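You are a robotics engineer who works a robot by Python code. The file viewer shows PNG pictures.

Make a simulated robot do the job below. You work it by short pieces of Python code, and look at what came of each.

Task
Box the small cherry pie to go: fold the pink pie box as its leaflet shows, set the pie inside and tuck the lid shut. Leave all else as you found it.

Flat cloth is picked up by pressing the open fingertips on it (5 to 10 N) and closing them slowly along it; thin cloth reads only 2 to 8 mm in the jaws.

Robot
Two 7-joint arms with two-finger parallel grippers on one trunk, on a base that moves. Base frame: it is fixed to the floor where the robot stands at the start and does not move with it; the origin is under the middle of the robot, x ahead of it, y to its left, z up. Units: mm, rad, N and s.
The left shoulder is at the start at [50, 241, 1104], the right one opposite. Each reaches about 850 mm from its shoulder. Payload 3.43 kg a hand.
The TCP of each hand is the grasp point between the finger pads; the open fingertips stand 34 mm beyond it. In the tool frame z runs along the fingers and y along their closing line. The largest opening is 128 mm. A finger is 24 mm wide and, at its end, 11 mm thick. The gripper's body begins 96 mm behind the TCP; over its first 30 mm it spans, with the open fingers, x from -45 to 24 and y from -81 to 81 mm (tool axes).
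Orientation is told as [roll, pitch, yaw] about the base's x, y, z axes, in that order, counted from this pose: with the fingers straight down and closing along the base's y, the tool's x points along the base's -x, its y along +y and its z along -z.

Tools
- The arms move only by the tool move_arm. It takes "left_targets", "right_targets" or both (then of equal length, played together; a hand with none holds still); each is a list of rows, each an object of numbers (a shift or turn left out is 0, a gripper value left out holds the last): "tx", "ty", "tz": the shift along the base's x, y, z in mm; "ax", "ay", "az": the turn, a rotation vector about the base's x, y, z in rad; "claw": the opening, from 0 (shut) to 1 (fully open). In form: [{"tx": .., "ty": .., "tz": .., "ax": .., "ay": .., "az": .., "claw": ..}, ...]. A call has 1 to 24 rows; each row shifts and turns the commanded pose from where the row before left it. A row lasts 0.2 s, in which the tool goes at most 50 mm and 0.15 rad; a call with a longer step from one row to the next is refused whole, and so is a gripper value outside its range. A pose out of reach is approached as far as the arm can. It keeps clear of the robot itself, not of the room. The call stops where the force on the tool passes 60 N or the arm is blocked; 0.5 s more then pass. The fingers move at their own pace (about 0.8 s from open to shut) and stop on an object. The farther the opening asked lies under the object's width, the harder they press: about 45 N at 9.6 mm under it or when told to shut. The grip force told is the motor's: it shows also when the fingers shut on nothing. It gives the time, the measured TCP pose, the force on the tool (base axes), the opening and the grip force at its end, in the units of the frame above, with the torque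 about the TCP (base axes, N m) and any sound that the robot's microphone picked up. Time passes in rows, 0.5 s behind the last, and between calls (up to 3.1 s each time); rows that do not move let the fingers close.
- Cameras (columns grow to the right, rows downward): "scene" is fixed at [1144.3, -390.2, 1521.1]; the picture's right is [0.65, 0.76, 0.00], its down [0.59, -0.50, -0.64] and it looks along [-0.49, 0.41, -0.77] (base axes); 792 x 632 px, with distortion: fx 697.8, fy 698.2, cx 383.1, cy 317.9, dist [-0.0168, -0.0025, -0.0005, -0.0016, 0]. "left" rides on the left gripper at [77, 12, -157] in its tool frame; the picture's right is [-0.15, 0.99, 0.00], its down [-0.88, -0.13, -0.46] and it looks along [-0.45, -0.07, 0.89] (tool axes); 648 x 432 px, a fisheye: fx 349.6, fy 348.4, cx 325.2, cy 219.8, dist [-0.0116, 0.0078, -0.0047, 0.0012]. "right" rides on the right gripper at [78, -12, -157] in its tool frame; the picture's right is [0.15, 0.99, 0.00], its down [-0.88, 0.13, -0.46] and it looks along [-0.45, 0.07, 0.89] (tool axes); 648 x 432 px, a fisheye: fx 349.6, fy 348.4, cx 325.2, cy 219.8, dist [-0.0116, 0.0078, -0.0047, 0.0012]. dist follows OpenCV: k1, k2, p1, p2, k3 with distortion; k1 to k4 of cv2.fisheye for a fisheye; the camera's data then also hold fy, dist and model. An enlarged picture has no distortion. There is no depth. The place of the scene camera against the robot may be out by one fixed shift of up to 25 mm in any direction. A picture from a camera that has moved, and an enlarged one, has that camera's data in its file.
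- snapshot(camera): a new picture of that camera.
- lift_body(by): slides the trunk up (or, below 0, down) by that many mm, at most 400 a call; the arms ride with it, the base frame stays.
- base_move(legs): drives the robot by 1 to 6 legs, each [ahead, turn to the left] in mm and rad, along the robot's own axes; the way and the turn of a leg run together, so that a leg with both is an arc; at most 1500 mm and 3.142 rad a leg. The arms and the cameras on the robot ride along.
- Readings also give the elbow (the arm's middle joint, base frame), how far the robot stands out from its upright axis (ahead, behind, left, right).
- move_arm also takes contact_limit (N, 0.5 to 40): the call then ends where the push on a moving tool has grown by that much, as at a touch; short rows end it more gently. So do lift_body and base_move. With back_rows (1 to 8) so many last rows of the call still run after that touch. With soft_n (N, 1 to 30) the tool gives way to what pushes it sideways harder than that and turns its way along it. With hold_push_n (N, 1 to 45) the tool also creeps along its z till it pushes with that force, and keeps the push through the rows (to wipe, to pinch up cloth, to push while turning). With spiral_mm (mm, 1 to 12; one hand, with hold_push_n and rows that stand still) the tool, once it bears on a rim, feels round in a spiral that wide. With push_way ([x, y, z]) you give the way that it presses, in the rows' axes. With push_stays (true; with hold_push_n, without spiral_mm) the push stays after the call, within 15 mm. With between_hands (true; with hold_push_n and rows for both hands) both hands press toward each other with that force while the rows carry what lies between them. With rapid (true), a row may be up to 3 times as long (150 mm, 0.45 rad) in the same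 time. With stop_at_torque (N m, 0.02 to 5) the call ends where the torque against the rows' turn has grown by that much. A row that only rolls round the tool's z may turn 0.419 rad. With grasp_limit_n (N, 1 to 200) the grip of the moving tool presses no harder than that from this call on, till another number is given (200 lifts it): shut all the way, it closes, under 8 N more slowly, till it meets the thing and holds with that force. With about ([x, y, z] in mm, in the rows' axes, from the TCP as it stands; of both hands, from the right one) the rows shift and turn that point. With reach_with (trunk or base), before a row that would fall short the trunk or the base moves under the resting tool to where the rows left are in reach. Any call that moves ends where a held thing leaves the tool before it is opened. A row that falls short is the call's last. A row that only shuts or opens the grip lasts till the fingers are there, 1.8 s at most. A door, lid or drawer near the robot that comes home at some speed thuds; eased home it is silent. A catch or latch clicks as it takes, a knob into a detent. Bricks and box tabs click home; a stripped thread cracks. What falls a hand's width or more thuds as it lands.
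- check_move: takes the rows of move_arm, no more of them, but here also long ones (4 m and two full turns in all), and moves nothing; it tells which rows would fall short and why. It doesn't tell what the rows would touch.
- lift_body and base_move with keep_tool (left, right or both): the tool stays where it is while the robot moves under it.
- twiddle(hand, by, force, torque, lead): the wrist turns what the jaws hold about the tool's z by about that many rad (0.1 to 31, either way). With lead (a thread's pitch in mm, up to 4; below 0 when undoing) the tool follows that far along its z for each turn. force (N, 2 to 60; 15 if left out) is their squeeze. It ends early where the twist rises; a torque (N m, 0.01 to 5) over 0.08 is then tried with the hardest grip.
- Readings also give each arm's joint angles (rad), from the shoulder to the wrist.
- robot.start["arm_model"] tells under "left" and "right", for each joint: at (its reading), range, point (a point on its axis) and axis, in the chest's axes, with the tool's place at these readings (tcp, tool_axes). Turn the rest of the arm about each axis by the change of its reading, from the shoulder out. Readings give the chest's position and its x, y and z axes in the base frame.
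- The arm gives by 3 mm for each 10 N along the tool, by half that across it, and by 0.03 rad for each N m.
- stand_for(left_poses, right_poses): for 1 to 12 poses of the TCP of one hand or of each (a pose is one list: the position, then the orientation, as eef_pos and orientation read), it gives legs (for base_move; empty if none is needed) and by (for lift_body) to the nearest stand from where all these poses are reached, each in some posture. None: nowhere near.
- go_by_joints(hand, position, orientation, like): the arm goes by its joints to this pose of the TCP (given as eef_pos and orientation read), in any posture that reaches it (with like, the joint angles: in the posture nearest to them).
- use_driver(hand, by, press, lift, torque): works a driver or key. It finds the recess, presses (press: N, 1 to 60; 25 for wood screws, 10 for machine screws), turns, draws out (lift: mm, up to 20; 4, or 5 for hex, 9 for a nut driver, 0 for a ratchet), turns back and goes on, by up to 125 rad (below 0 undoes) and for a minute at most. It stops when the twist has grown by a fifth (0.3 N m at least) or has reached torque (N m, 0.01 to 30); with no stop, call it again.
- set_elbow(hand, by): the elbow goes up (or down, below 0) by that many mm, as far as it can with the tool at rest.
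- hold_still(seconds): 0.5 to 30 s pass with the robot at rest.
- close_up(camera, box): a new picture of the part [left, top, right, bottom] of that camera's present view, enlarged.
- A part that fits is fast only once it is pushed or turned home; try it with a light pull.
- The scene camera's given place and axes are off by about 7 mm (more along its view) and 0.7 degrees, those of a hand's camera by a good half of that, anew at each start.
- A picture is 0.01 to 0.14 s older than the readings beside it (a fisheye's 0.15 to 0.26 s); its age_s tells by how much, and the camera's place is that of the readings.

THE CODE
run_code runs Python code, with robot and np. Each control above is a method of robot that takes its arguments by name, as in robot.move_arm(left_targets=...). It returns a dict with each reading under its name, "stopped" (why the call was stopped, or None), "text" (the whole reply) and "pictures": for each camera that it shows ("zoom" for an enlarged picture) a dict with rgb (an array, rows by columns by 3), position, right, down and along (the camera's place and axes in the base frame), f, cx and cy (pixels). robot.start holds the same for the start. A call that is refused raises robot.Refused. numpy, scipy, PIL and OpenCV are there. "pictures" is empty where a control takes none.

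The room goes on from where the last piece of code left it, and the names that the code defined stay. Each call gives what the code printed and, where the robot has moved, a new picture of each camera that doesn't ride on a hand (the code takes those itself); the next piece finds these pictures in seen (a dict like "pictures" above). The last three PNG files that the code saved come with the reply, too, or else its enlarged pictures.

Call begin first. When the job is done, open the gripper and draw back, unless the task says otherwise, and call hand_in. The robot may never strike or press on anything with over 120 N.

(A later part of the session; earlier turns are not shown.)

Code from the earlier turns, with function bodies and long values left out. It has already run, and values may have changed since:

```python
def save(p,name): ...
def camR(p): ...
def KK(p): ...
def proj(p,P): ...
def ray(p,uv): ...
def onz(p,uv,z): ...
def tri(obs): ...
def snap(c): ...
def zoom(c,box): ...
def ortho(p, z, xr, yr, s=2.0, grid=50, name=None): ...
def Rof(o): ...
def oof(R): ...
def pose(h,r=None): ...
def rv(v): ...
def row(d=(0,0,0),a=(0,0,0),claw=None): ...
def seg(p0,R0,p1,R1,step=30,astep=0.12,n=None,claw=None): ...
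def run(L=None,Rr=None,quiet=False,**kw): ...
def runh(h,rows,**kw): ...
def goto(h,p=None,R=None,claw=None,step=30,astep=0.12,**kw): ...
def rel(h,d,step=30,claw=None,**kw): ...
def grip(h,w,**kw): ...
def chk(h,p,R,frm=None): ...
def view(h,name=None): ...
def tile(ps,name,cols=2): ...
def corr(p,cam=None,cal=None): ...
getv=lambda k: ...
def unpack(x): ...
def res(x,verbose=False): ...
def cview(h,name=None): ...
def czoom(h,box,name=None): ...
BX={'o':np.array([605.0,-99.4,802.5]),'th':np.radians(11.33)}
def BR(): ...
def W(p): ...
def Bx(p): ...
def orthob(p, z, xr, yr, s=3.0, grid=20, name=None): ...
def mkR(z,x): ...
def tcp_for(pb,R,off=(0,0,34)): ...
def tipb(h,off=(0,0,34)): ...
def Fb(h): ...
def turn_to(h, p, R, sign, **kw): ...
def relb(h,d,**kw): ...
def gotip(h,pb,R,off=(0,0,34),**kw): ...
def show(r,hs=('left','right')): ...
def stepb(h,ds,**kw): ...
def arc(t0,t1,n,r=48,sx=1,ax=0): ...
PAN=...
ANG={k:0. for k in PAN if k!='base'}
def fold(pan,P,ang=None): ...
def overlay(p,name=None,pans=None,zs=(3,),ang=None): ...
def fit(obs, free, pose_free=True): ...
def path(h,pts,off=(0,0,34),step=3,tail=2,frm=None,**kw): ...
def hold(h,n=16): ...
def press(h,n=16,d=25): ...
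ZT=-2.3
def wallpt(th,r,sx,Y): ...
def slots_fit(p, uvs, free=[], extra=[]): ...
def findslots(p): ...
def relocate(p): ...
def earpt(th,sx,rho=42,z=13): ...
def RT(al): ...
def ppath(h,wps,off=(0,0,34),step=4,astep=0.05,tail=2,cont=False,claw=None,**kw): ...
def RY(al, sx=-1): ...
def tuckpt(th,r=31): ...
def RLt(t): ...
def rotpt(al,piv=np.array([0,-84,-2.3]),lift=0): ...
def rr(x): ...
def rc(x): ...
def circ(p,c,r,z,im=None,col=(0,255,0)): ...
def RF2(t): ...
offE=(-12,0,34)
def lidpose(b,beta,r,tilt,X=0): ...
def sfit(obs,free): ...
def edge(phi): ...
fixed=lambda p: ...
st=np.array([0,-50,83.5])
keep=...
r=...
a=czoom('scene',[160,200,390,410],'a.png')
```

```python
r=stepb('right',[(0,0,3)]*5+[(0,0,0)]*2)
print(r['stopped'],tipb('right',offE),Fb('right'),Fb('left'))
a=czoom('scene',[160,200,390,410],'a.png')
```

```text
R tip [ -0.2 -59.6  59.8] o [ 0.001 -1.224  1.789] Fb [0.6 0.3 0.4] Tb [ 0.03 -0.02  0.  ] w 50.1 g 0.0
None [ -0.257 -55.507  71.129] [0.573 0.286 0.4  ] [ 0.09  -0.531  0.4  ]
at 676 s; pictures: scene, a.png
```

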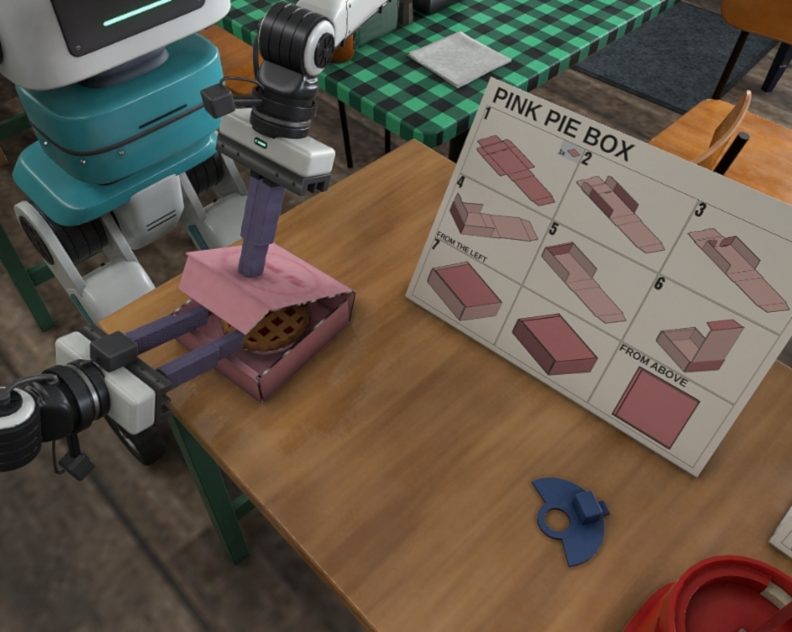

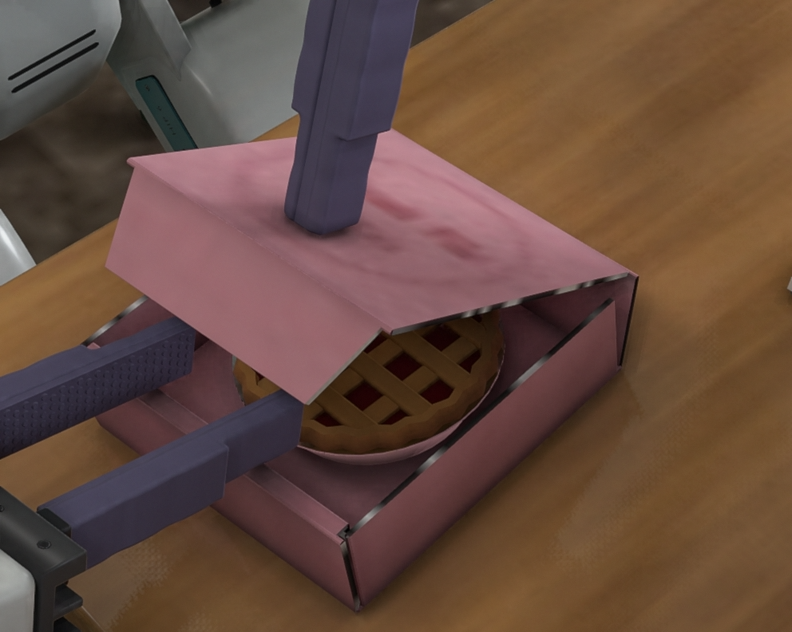

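```python
keep=sfit(fixed(a)+[(a,'b',(78,131,0),(638,277)),(a,'l',(73.5,286,0),(390,331)),(a,'l',(-73.5,286,0),(129,159)),(a,'t',(57,326,0),(307,404)),(a,'t',(-57,326,0),(105,265))],['b','l','t'])
overlay(a,'ov.png',pans=['b','l','t'],zs=(0,))
BX.update(keep)
r=ppath('right',[([0,-60,75],RF2(70)),([0,-115,85],RF2(70))],offE,step=5)
print(r['stopped'],tipb('right',offE),Fb('right'),Fb('left'))
print(PAN)
```

```text
o [ 604.795 -142.358  802.5  ] th 12.26 {'b': np.float64(75.1), 'l': np.float64(74.1), 't': np.float64(69.3)} res mm [ 0.4  0.8 -0.2  0.3 -0.4 -0.3  0.2 -1.   0.1 -0.1  0.1  0.2  0.  -1.  -0.9  0.5  0.6  0. ]
R tip [   2.3 -119.2   72.9] o [-0.001 -1.226  1.779] Fb [-0.  -0.5  0.8] Tb [ 0.04 -0.02  0.  ] w 50.1 g 0.1
None [   2.356 -115.106   84.202] [-0.008 -0.51   0.8  ] [-0.113 -0.999 -0.4  ]
{'base': (None, None, None, [(-78.3, -82.5), (78.3, -82.5), (78.3, 82.5), (-78.3, 82.5)]), 'sf': ('base', (78.3, 0), (0, -1, 0), [(78.3, -80), (126.5, -80), (126.5, 79), (78.3, 79)]), 'sn': ('base', (-78.3, 0), (0, 1, 0), [(-78.3, -80), (-126.5, -80), (-126.5, 79), (-78.3, 79)]), 'ef': ('sf', (0, -80), (-1, 0, 0), [(81, -80), (125, -80), (125, -120.5), (114.5, -140.7), (81, -140.7)]), 'en': ('sn', (0, -80), (-1, 0, 0), [(-81, -80), (-125, -80), (-125, -120.5), (-114.5, -140.7), (-81, -140.7)]), 'f': ('base', (0, -82.5), (-1, 0, 0), [(-79.5, -82.5), (79.5, -82.5), (79.5, -132.8), (-79.5, -132.8)]), 's': ('f', (0, -132.8), (-1, 0, 0), [(-75.5, -132.8), (75.5, -132.8), (75.5, -139), (-75.5, -139)]), 'i': ('s', (0, -139), (-1, 0, 0), [(-75, -139), (75, -139), (72.5, -186), (60, -186), (58.5, -189), (27, -189), (25, -186), (-25, -186), (-27, -189), (-58.5, -189), (-60, -186), (-72.5, -186)]), 'b': ('base', (0, 82.5), (1, 0, 0), [(-78, 82.5), (78, 82.5), (78, 131), (-78, 131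)]), 'l': ('b', (0, 131), (1, 0, 0), [(-73.5, 131), (73.5, 131), (73.5, 286), (-73.5, 286)]), 't': ('l', (0, 286), (1, 0, 0), [(-68, 286), (68, 286), (57, 326), (-57, 326)])}
at 680 s; pictures: scene, ov.png
```

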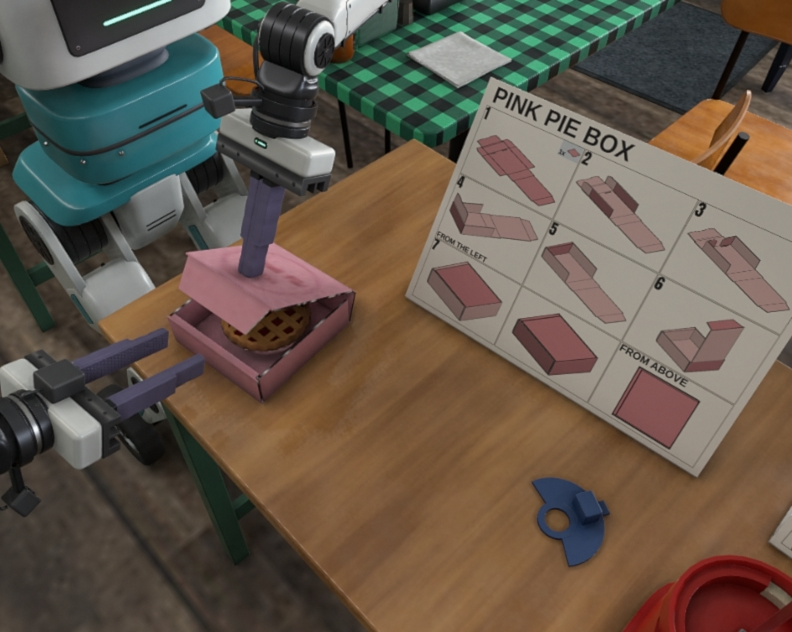

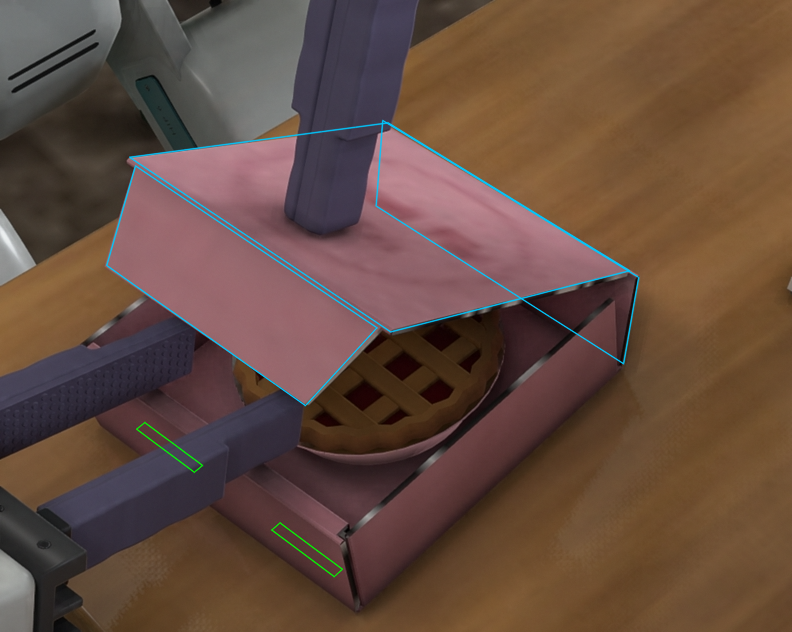

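```python
r=ppath('right',[([0,-115,85],RF2(40)),([0,-110,70],RF2(10)),([0,-102,56],RF2(10))],offE,step=8,astep=0.08)
print(r['stopped'],tipb('right',offE),Fb('right'))
for b_,be in ((78,27),(81,23),(84,19)): print(lidpose(b_,be,112,28)[0])
r=ppath('left',[lidpose(b_,be,112,28) for b_,be in ((78,27),(81,23),(84,19))],step=2)
print(r['stopped'],tipb('left'),Fb('left'),Fb('right'))
a=czoom('scene',[160,200,390,410],'a.png')
```

```text
R tip [  -1.4 -113.4   53.4] o [-0.003 -0.176  1.781] Fb [-0.7 -0.3  0.8] Tb [-0.   -0.02  0.01] w 50.1 g 0.1
None [  -1.369 -101.602   55.526] [-0.671 -0.265  0.8  ]
[0, np.float64(-6.4329492341851005), np.float64(99.01020688868223)]
[0, np.float64(-12.01472179887085), np.float64(93.20825560030717)]
[0, np.float64(-17.228936806036877), np.float64(87.09116339867555)]
L tip [ -0.6 -16.5  87.2] o [0.001 0.487 1.78 ] Fb [0.3 0.  0.3] Tb [-0.03  0.01  0.  ] w 0.0 g 25.4
None [ -0.637 -16.514  87.153] [0.314 0.035 0.3  ] [ 0.188 -0.552  0.   ]
at 687 s; pictures: scene, a.png
```

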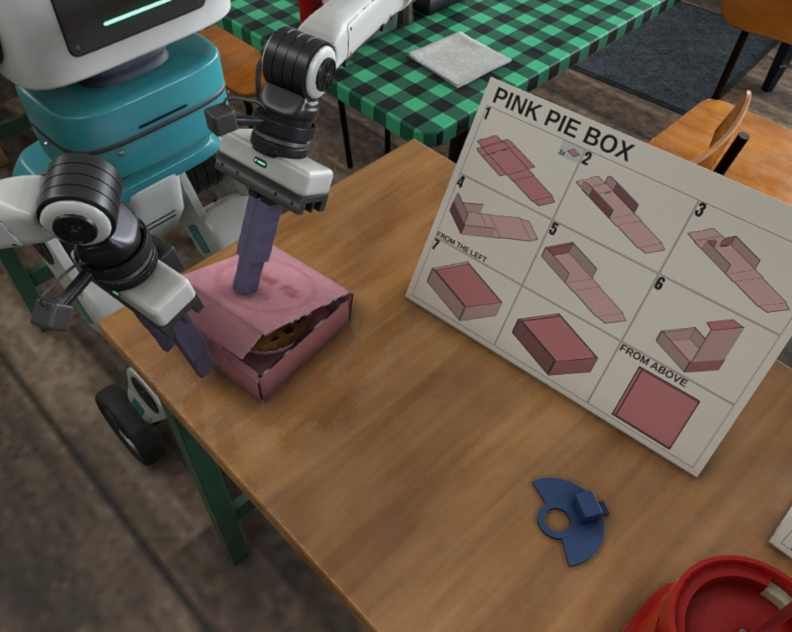

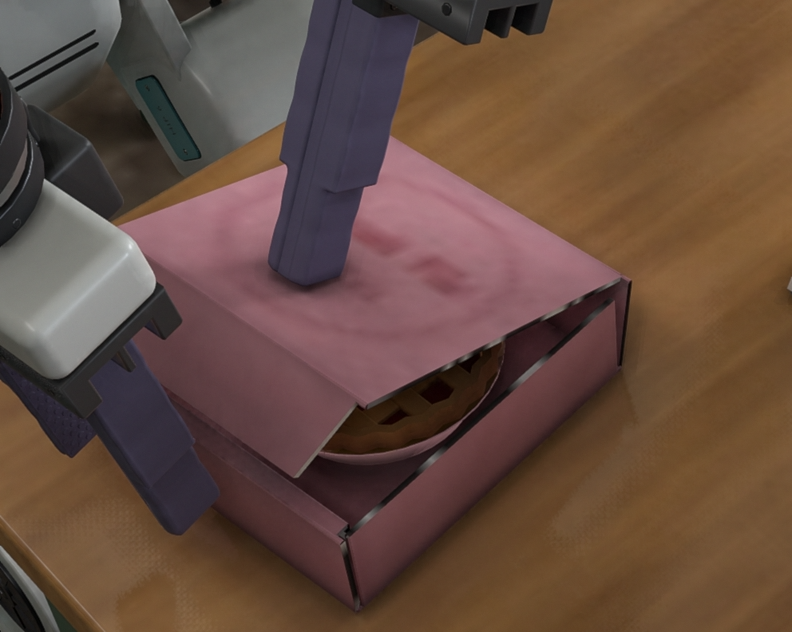

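```python
def tipinfo():
    print('b,l,t,beta',[round(float(ANG[k]),1) for k in 'blt'],round(180-ANG['b']-ANG['l'],1))
    print('tip outer',fold('t',(0,326,0))+[0,0,ZT],'hinge',fold('l',(0,286,0))+[0,0,ZT])
keep=sfit(fixed(a)+[(a,'b',(78,131,0),(631,280)),(a,'l',(73.5,286,0),(364,405)),(a,'t',(57,326,0),(296,478))],['b','l','t'])
overlay(a,'ov.png',pans=['b','l','t'],zs=(0,))
BX.update(keep); tipinfo()
```

```text
o [ 604.58 -142.09  802.5 ] th 12.07 {'b': np.float64(80.8), 'l': np.float64(80.0), 't': np.float64(71.0)} res mm [ 0.1  0.5 -0.5  0.  -0.3 -0.4  0.3 -1.   0.2  0.6  0.2  0.3 -0.  -0.3]
b,l,t,beta [80.8, 80.0, 71.0] 19.2
tip outer [[  0.    -82.063  67.528]] hinge [[  0.    -55.648  99.446]]
at 687 s; pictures: ov.png
```

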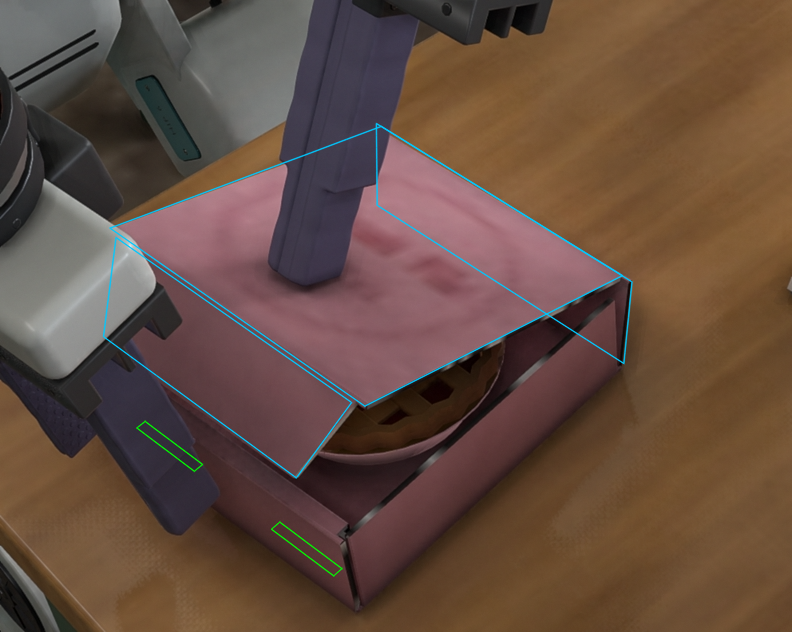

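```python
r=ppath('left',[lidpose(86,17.3,112,28)],step=1.5,cont=True)
print(r['stopped'],tipb('left'),Fb('left'),Fb('right'))
r=ppath('right',[([0,-88,56],RF2(10)),([0,-69,56],RF2(10))],offE,step=2,cont=True)
print(r['stopped'],tipb('right',offE),Fb('right'),Fb('left'))
a=czoom('scene',[160,200,390,410],'a.png')
```

```text
L tip [ -1.6 -19.2  83.6] o [0.001 0.487 1.78 ] Fb [-0.6 -0.1 -0.3] Tb [-0.01  0.    0.02] w 0.0 g 25.5
None [ -1.618 -19.167  83.553] [-0.629 -0.069 -0.3  ] [ 0.111 -0.433 -0.2  ]
R tip [ -1.4 -79.4  53.2] o [-0.003 -0.176  1.779] Fb [-0.  -0.5  0.3] Tb [-0.04 -0.02 -0.03] w 50.1 g 0.0
None [ -1.373 -67.631  55.326] [-0.008 -0.51   0.3  ] [-0.328  0.378  0.4  ]
at 692 s; pictures: scene, a.png
```

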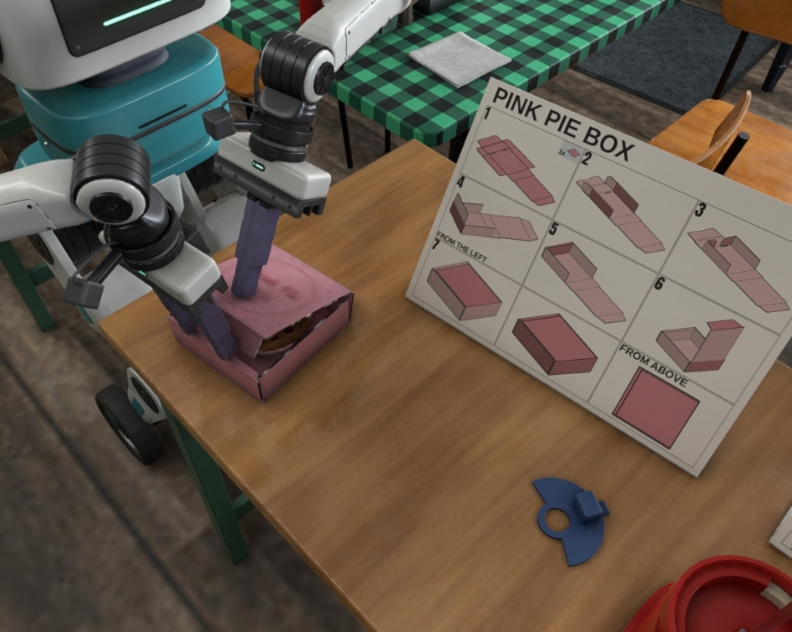

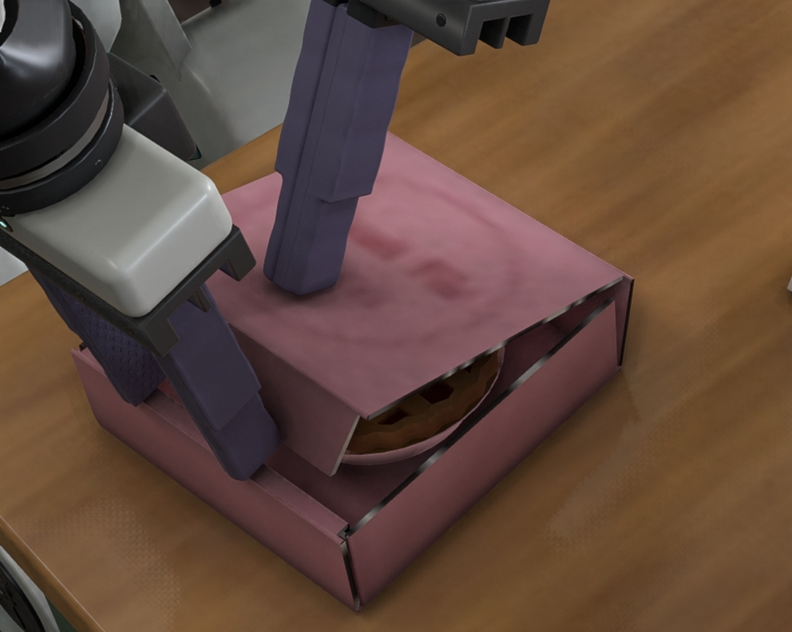

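```python
keep=sfit(fixed(a)+[(a,'b',(78,131,0),(634,278)),(a,'l',(73.5,286,0),(367,417)),(a,'t',(57,326,0),(331,475))],['b','l','t'])
overlay(a,'ov.png',pans=['b','l','t'],zs=(0,))
BX.update(keep); tipinfo()
```

```text
o [ 604.59  -142.101  802.5  ] th 12.09 {'b': np.float64(78.2), 'l': np.float64(85.1), 't': np.float64(94.2)} res mm [ 0.2  0.5 -0.5  0.1 -0.3 -0.4  0.3 -1.   0.3  0.5 -0.1 -0.1  0.1  0.1]
b,l,t,beta [78.2, 85.1, 94.2] 16.7
tip outer [[  0.    -66.143  52.483]] hinge [[  0.    -55.591  92.647]]
at 692 s; pictures: ov.png
```

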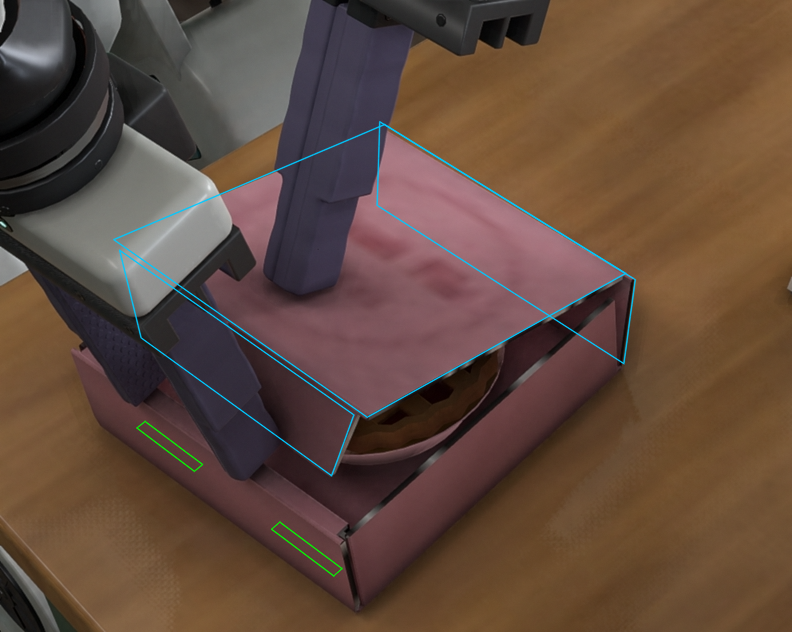

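```python
r=ppath('right',[([0,-71,56],RF2(10))],offE,step=1,cont=True)
r=ppath('left',[lidpose(86,15,112,28),lidpose(86,13,112,28),lidpose(86,11.5,112,28)],step=1.5,cont=True)
print(r['stopped'],tipb('left'),Fb('left'),Fb('right'))
a0=czoom('scene',[160,200,390,410],'a0.png')
r=ppath('right',[([0,-80,56],RF2(10)),([0,-105,60],RF2(10))],offE,step=2.5,cont=True)
print(r['stopped'],tipb('right',offE),Fb('right'),Fb('left'))
a=czoom('scene',[160,200,390,410],'a.png')
```

```text
R tip [ -2.3 -83.6  53.4] o [-0.003 -0.176  1.779] Fb [-1.4 -1.2 -0.1] Tb [-0.01  0.    0.  ] w 50.1 g 0.0
L tip [  0.4 -23.3  75.5] o [0.001 0.487 1.78 ] Fb [-0.3  0.2 -0.7] Tb [-0.03  0.02 -0.02] w 0.0 g 24.6
None [  0.36  -23.276  75.453] [-0.272  0.161 -0.7  ] [0.14  0.174 0.   ]
R tip [  -2.5 -115.3   56.7] o [-0.003 -0.176  1.781] Fb [0.5 0.4 0.5] Tb [-0.04 -0.   -0.02] w 50.1 g 0.1
None [  -2.496 -103.508   58.826] [0.496 0.404 0.5  ] [0.573 0.286 0.1  ]
at 699 s; pictures: scene, a0.png, a.png
```

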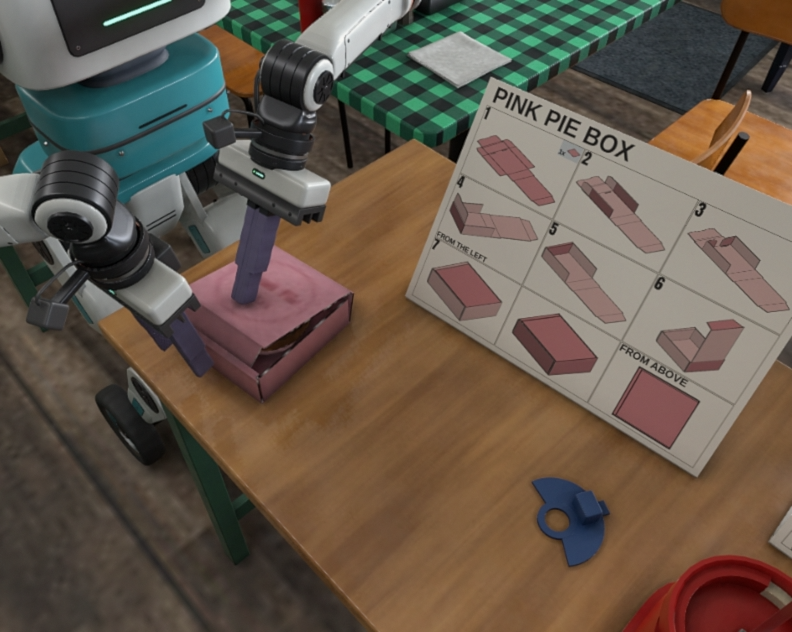

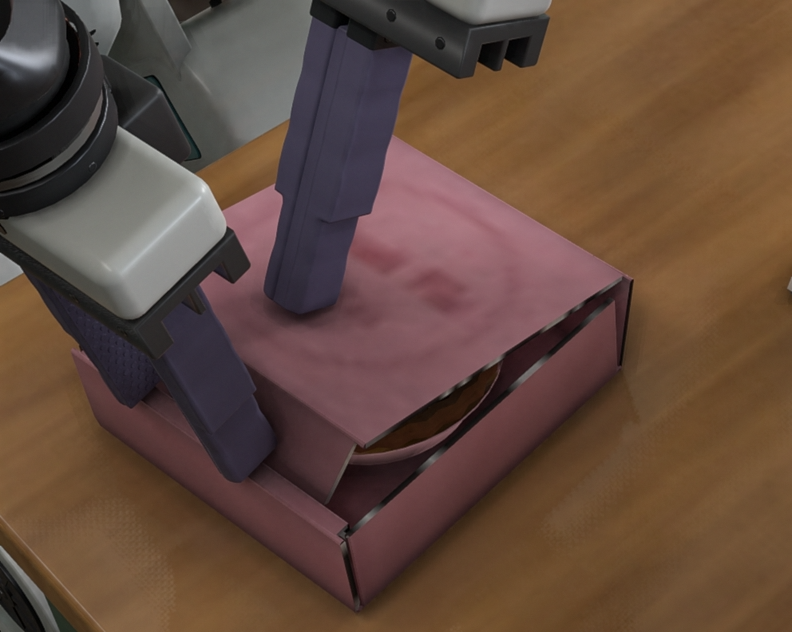

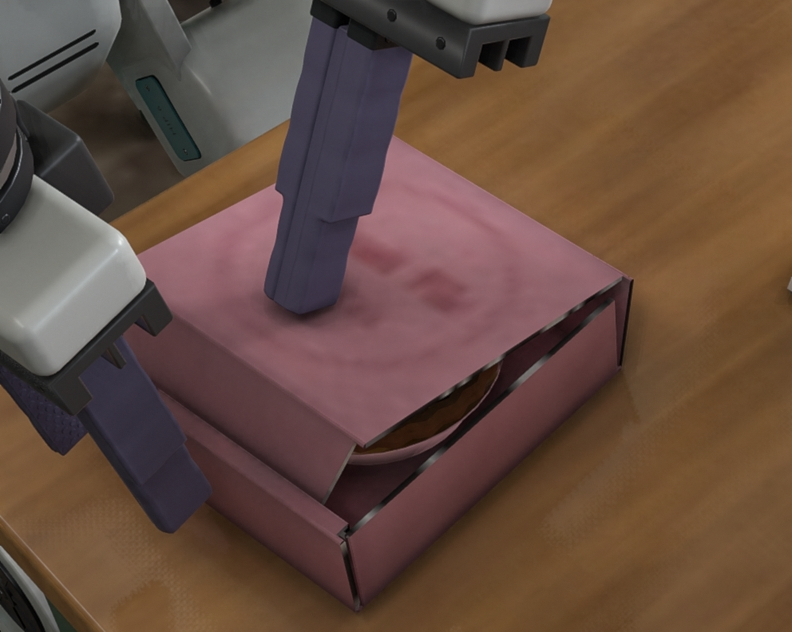

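```python
for be in (8,5,3,1.5,0): print(lidpose(88,be,112,28)[0])
r=ppath('left',[lidpose(88,be,112,28) for be in (8,5,3,1.5,0)],step=1.5,cont=True)
print(r['stopped'],r['text'][-300:]); print(tipb('left'),Fb('left'))
a=czoom('scene',[160,240,370,410],'a.png')
a1=czoom('scene',[305,275,385,340],'a1.png')
```

```text
[0, np.float64(-25.93743841029521), np.float64(68.80754404268774)]
[0, np.float64(-26.841793441465356), np.float64(63.59712168826651)]
[0, np.float64(-27.309960797829383), np.float64(60.094495448978535)]
[0, np.float64(-27.589568219662958), np.float64(57.454298255530816)]
[0, np.float64(-27.8073744099287), np.float64(54.804113863856834)]
L tip [  0.6 -28.7  54.4] o [0.002 0.488 1.781] Fb [-0.3 -0.4  0. ] Tb [ 0.01  0.03 -0.02] w 0.0 g 25.5
None ts allow a turn about the tool's z of: [2.793, -4.014]
trunk travel left (down, up): [-275.0, 127.0]
robot x, y, heading: [131.7, -90.8, 0.103]
stands out: [542.0, 280.0, 344.0, 533.0]
chest position: [132.0, -93.0, 1103.7]
chest axes: [[0.9949, 0.1008, 0.0], [-0.1008, 0.9949, 0.0], [0.0, 0.0, 1.0]]
[  0.614 -28.684  54.369] [-0.301 -0.447  0.   ]
at 703 s; pictures: scene, a.png, a1.png
```

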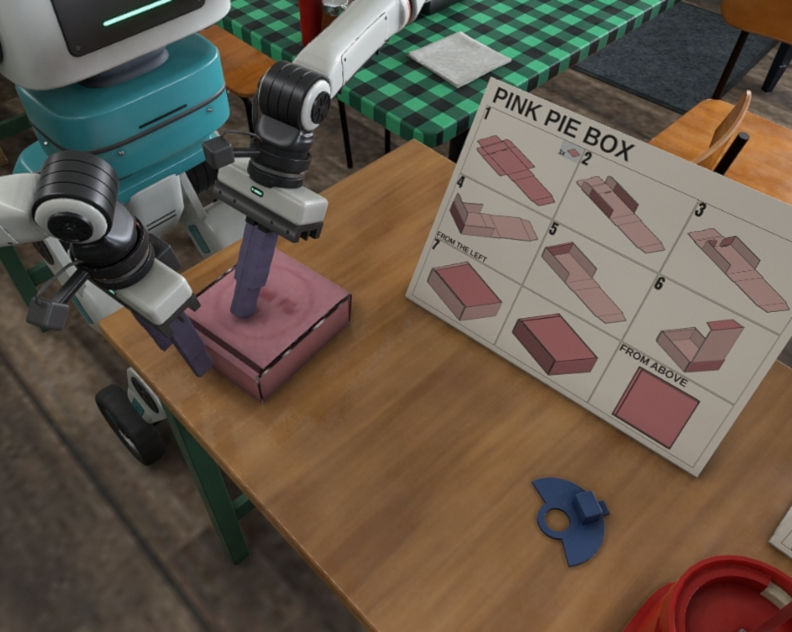

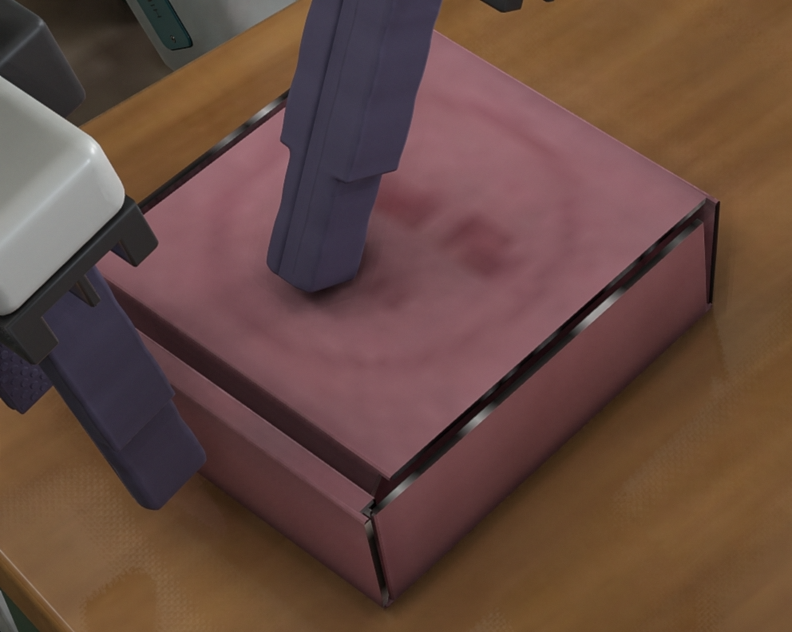

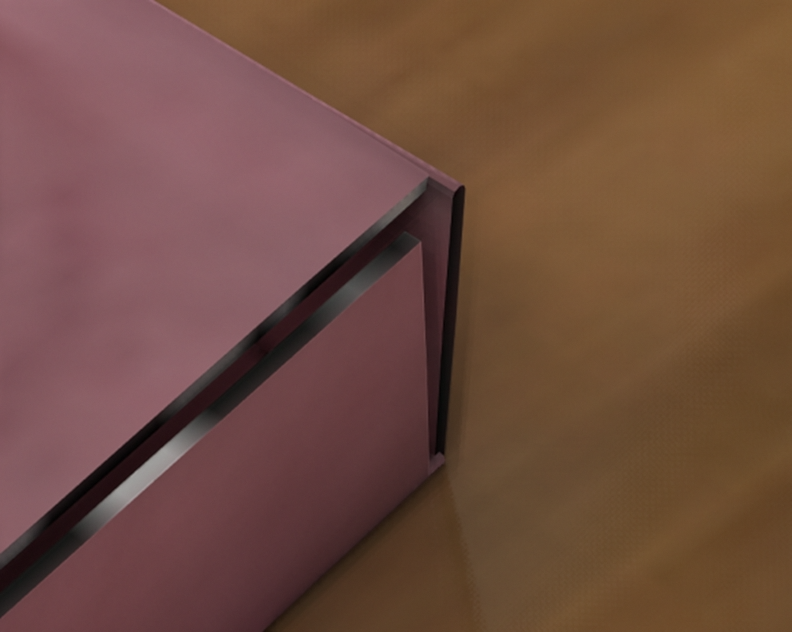

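```python
r=ppath('left',[lidpose(89,-1,112,28)],step=0.7,cont=True)
print(tipb('left'),Fb('left'))
robot.hold_still(seconds=2)
p0=tipb('left')
r=ppath('left',[(p0+[0,-2,3],RLt(28)),(p0+[0,-4,8],RLt(28)),(p0+[0,-4,30],RLt(28))],step=1.0)
print(tipb('left'),Fb('left'))
robot.hold_still(seconds=3)
a=czoom('scene',[160,240,370,410],'a.png')
a1=czoom('scene',[305,275,385,340],'a1.png')
a2=czoom('scene',[225,330,305,400],'a2.png')
```

```text
L tip [ -0.3 -28.8  52.2] o [0.002 0.488 1.781] Fb [-0.4 -0.6  0.3] Tb [-0.   -0.02 -0.01] w 0.0 g 25.5
[ -0.329 -28.788  52.169] [-0.441 -0.621  0.3  ]
L tip [  1.2 -33.2  83.2] o [-0.002  0.492  1.783] Fb [ 0.   0.5 -0.8] Tb [-0.01  0.02 -0.01] w 0.0 g 25.7
[  1.168 -33.184  83.233] [ 0.008  0.51  -0.8  ]
at 716 s; pictures: scene, a.png, a1.png, a2.png
```

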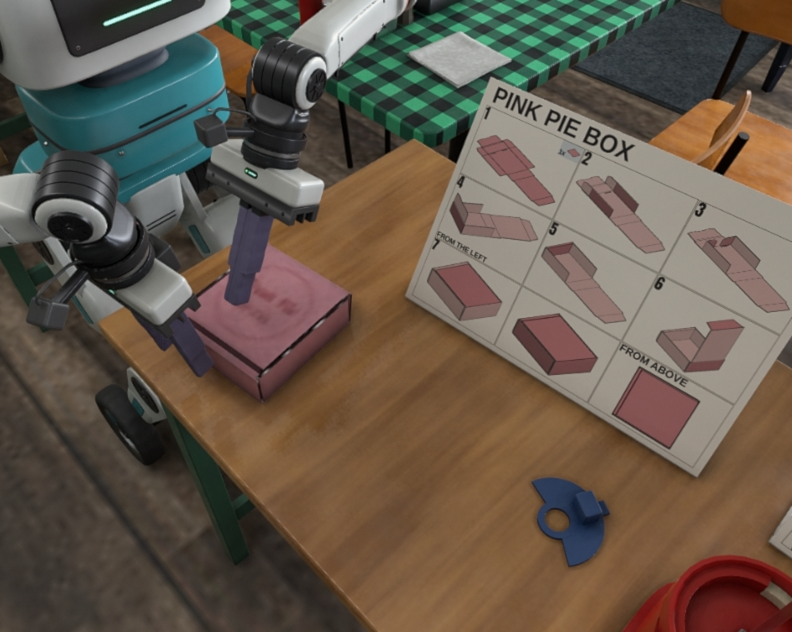

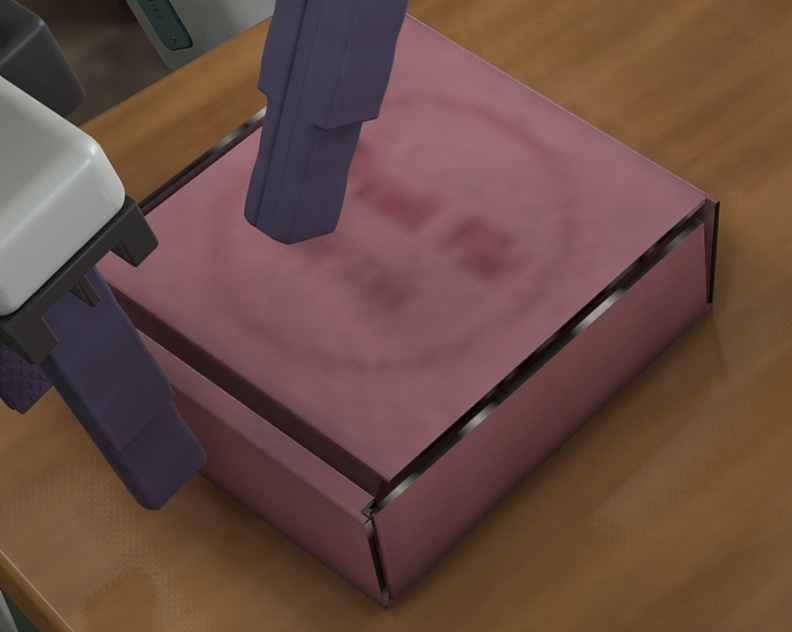

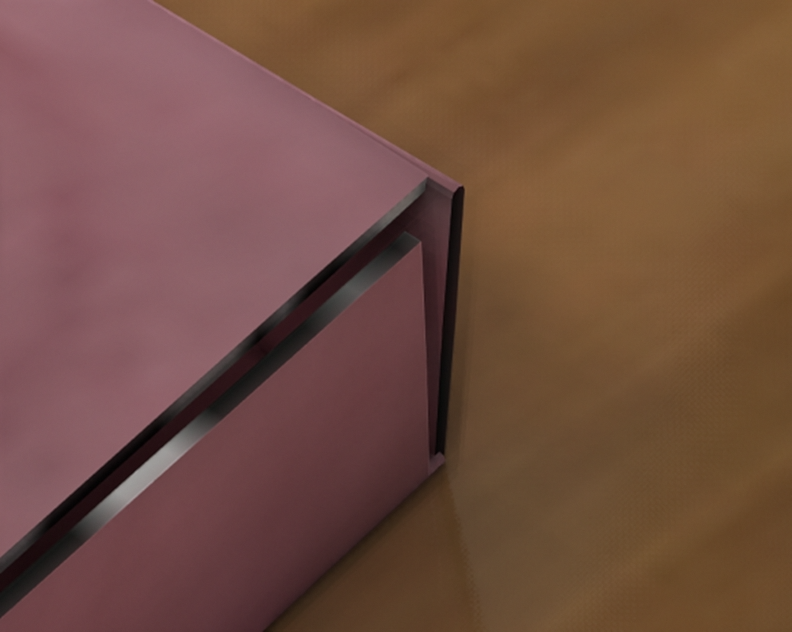

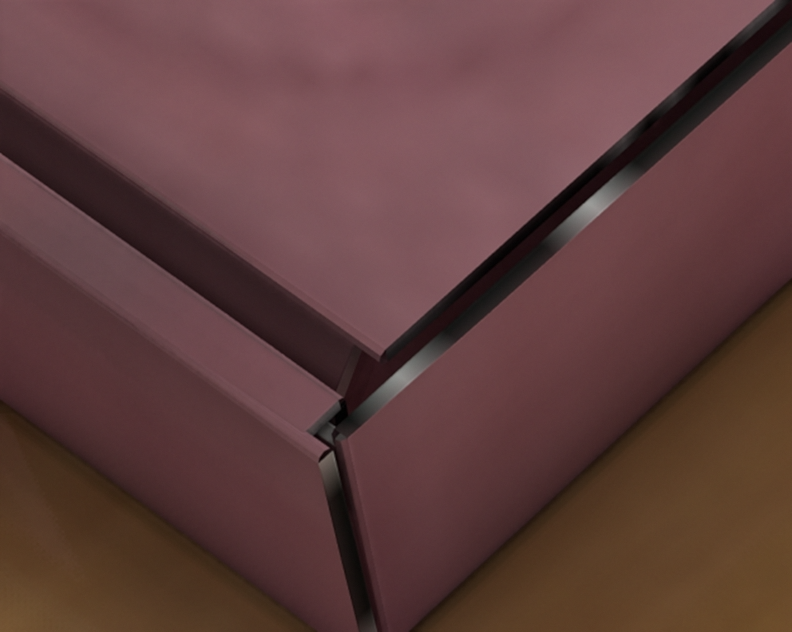

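```python
robot.hold_still(seconds=15)
a=czoom('scene',[160,240,370,410],'a.png')
fixed2=lambda p:[(p,'f',(79.5,-82.5,0),(386,604)),(p,'f',(79.5,-132.8,0),(367,519)),(p,'b',(78,82.5,0),(711,306)),(p,'sf',(126.5,79,0),(702,222))]
keep=sfit(fixed2(a)+[(a,'b',(78,131,0),(719,202)),(a,'l',(73.5,286,0),(387,481))],['b','l'])
ANG['t']=80
overlay(a,'ov.png',pans=['b','l','f','sf'],zs=(0,))
BX.update(keep); tipinfo()
a2=czoom('scene',[225,330,305,400],'a2.png')
```

```text
o [ 605.088 -142.99   802.5  ] th 12.53 {'b': np.float64(84.5), 'l': np.float64(96.4)} res mm [-0.1  0.7 -1.5  0.2  0.7 -2.3  0.5 -0.1 -0.7  0.3  0.7 -0.1]
b,l,t,beta [84.5, 96.4, 80.0] -0.8
tip outer [[  0.    -75.653   5.973]] hinge [[  0.    -67.82   46.723]]
at 731 s; pictures: scene, a.png, ov.png, a2.png
```

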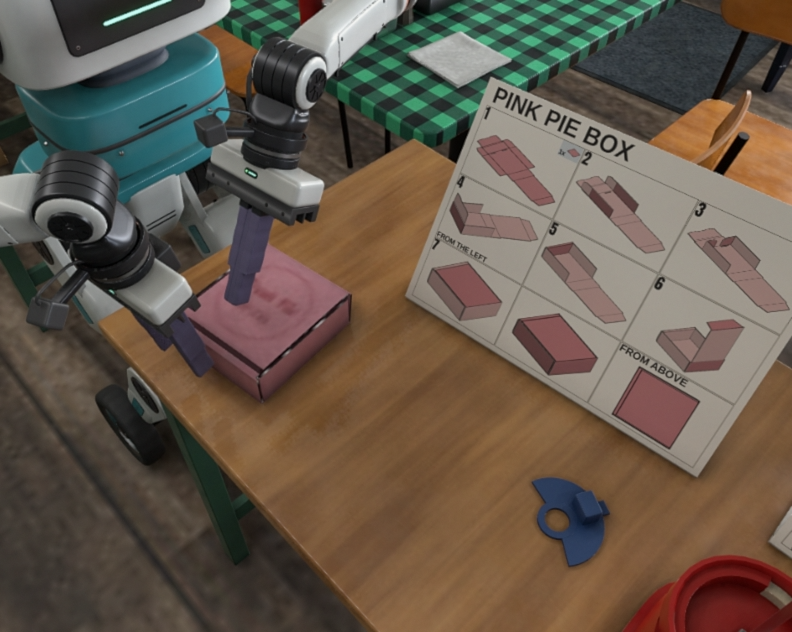

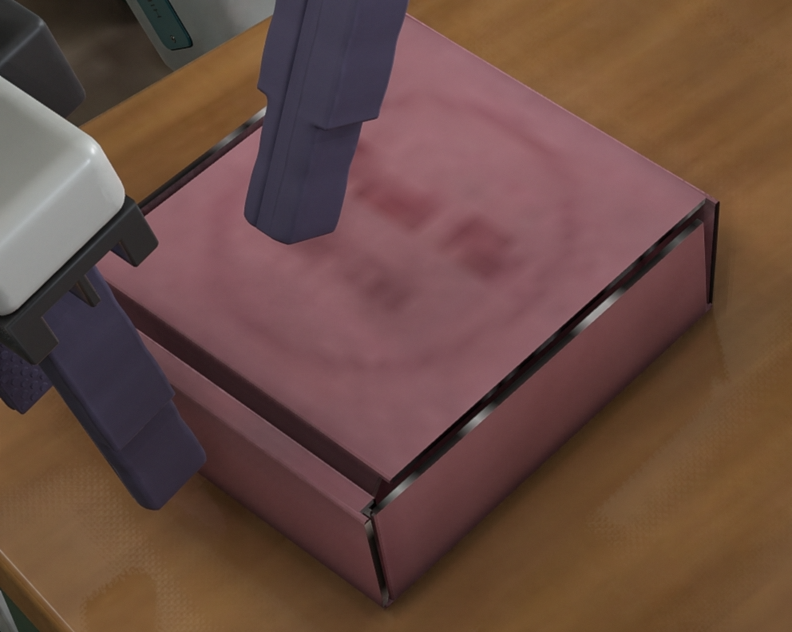

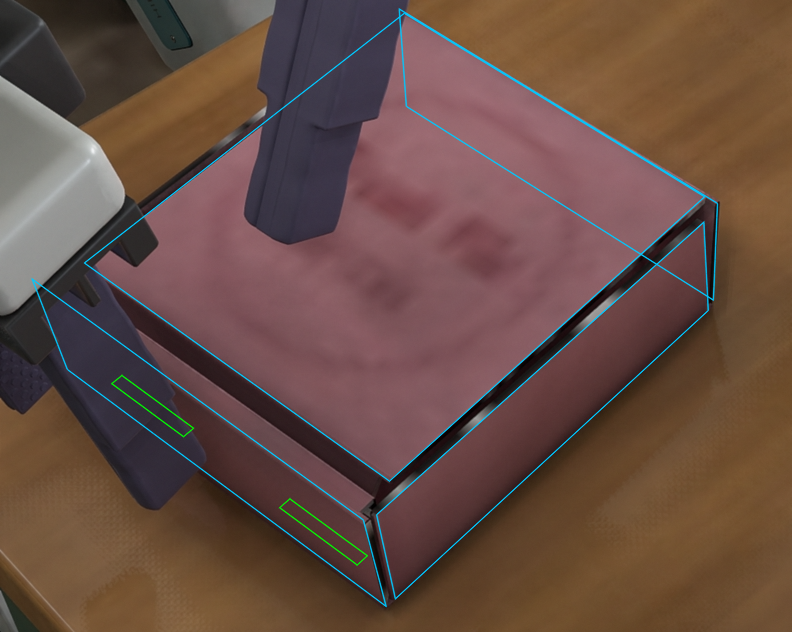

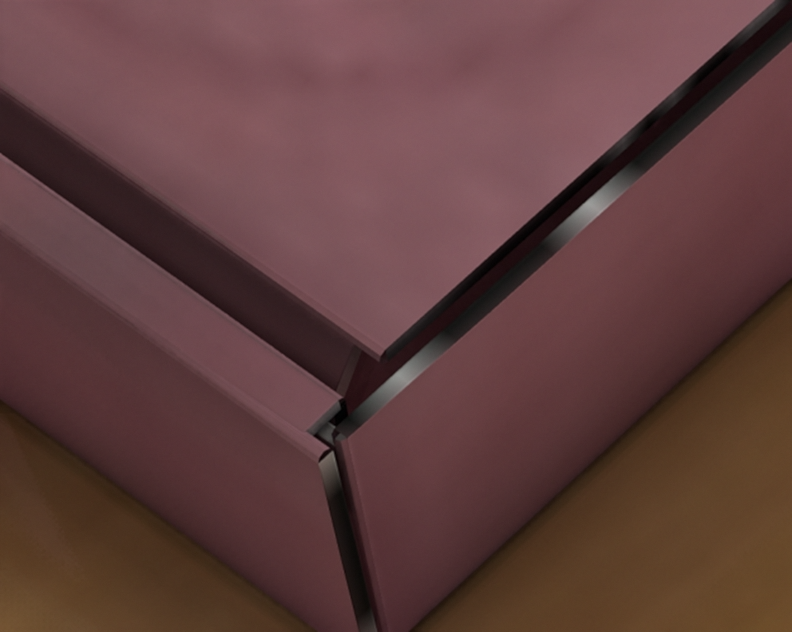

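```python
offL=(12,0,34)
r=ppath('right',[([0,-100,30],RF2(10)),([0,-88,28],RF2(10))],offE,step=4)
print(tipb('right',offE),Fb('right'))
r=ppath('right',[([0,-85.5,28],RF2(10))],offE,step=0.7,cont=True)
print(tipb('right',offE),Fb('right'))
r=ppath('left',[([0,20,95],RLt(25)),([0,105,90],RLt(20)),([0,102,40],RLt(20))],offL,step=8)
print(r['stopped'],tipb('left',offL),Fb('left'))
a=czoom('scene',[160,240,390,410],'a.png')
```

```text
R tip [  0.2 -99.7  27.6] o [ 0.005 -0.171  1.791] Fb [0.1 0.4 0.2] Tb [ 0.02 -0.02  0.  ] w 50.1 g 0.1
[  0.156 -87.865  29.638] [0.084 0.391 0.2  ]
R tip [  0.3 -98.6  28.3] o [ 0.005 -0.171  1.789] Fb [ 0.3 -0.8 -0.8] Tb [-0.04 -0.01  0.01] w 50.1 g 0.0
[  0.228 -86.747  30.338] [ 0.341 -0.79  -0.8  ]
L tip [ -1.3 111.5  33.9] o [0.003 0.349 1.789] Fb [-0.1 -0.2  0.2] Tb [-0.   -0.01 -0.03] w 0.0 g 25.5
None [ -1.253 100.229  38.053] [-0.14  -0.174  0.2  ]
at 741 s; pictures: scene, a.png
```

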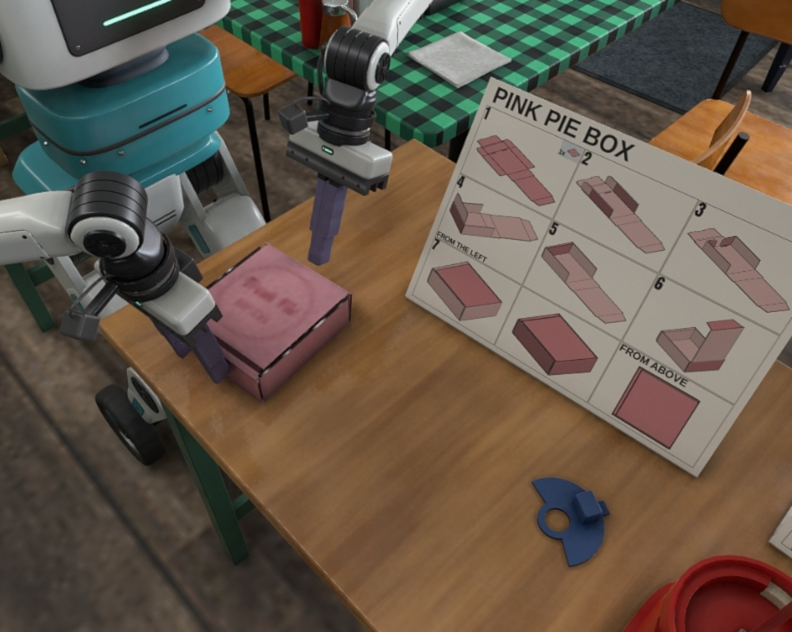

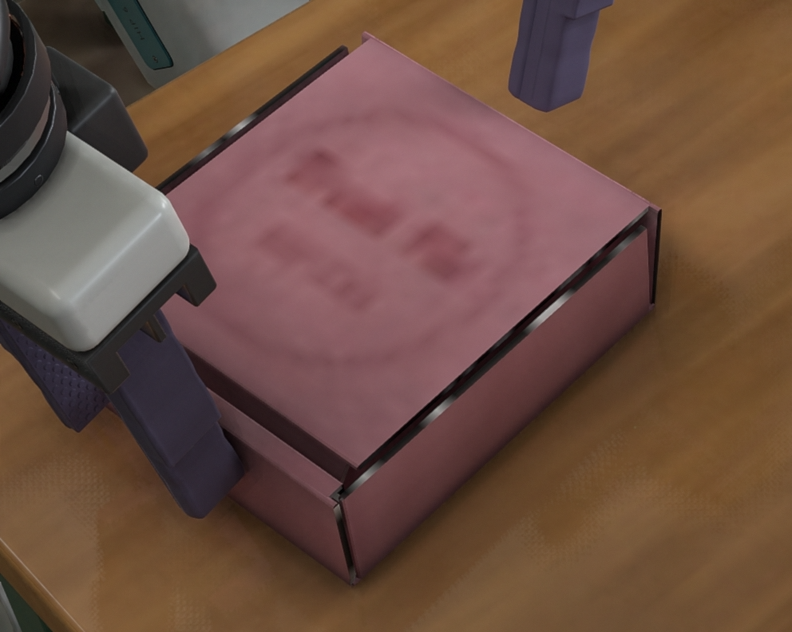

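```python
r=stepb('left',[(0,-2,0.5)]*5+[(0,0,0)]*2)
print(tipb('left',offL),Fb('left'),Fb('right'))
for i in range(5):
    r=stepb('left',[(0,-0.75,0)]*2+[(0,0,0)]*4)
    fl,fr=Fb('left'),Fb('right'); print(i,tipb('left',offL),fl,fr)
    if fl[1]>3.5: break
a=czoom('scene',[160,240,370,410],'a.png')
a1=czoom('scene',[305,275,385,340],'a1.png')
a2=czoom('scene',[225,330,305,400],'a2.png')
```

```text
L tip [ -2.8 102.6  36.4] o [0.004 0.349 1.79 ] Fb [ 0.1 -0.5  0.2] Tb [-0.01 -0.01  0.04] w 0.0 g 25.5
[-2.771 91.347 40.553] [ 0.09  -0.531  0.2  ] [ 0.328 -0.378  0.   ]
L tip [ -1.7 101.6  37. ] o [0.004 0.349 1.79 ] Fb [0.2 0.4 0.1] Tb [ 0.02 -0.02  0.02] w 0.0 g 25.1
0 [-1.669 90.29  41.153] [0.182 0.37  0.1  ] [ 0.035 -0.314 -0.3  ]
L tip [ -2.2 100.3  36.2] o [0.004 0.349 1.79 ] Fb [-0.2 -0.9 -0.5] Tb [-0.02 -0.01  0.02] w 0.0 g 25.9
1 [-2.138 89.062 40.353] [-0.19 -0.88 -0.5 ] [ 0.328 -0.378  0.4  ]
L tip [-0.8 98.2 36.6] o [0.004 0.349 1.79 ] Fb [0.9 0.3 0.2] Tb [ 0.01 -0.01  0.02] w 0.0 g 25.0
2 [-0.758 86.923 40.753] [0.887 0.32  0.2  ] [ 0.299 -0.985  0.2  ]
L tip [-0.6 97.1 38.5] o [0.004 0.349 1.79 ] Fb [-0.1  1.3 -0.9] Tb [-0.01  0.06 -0.01] w 0.0 g 25.3
3 [-0.48  85.84  42.653] [-0.138  1.257 -0.9  ] [ 0.307 -0.475  0.   ]
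L tip [-0.9 94.6 38. ] o [0.004 0.349 1.79 ] Fb [0.2 0.2 1. ] Tb [0.   0.   0.02] w 0.0 g 25.5
4 [-0.812 83.354 42.153] [0.238 0.153 1.   ] [ 0.439 -0.811 -0.2  ]
at 749 s; pictures: scene, a.png, a1.png, a2.png
```

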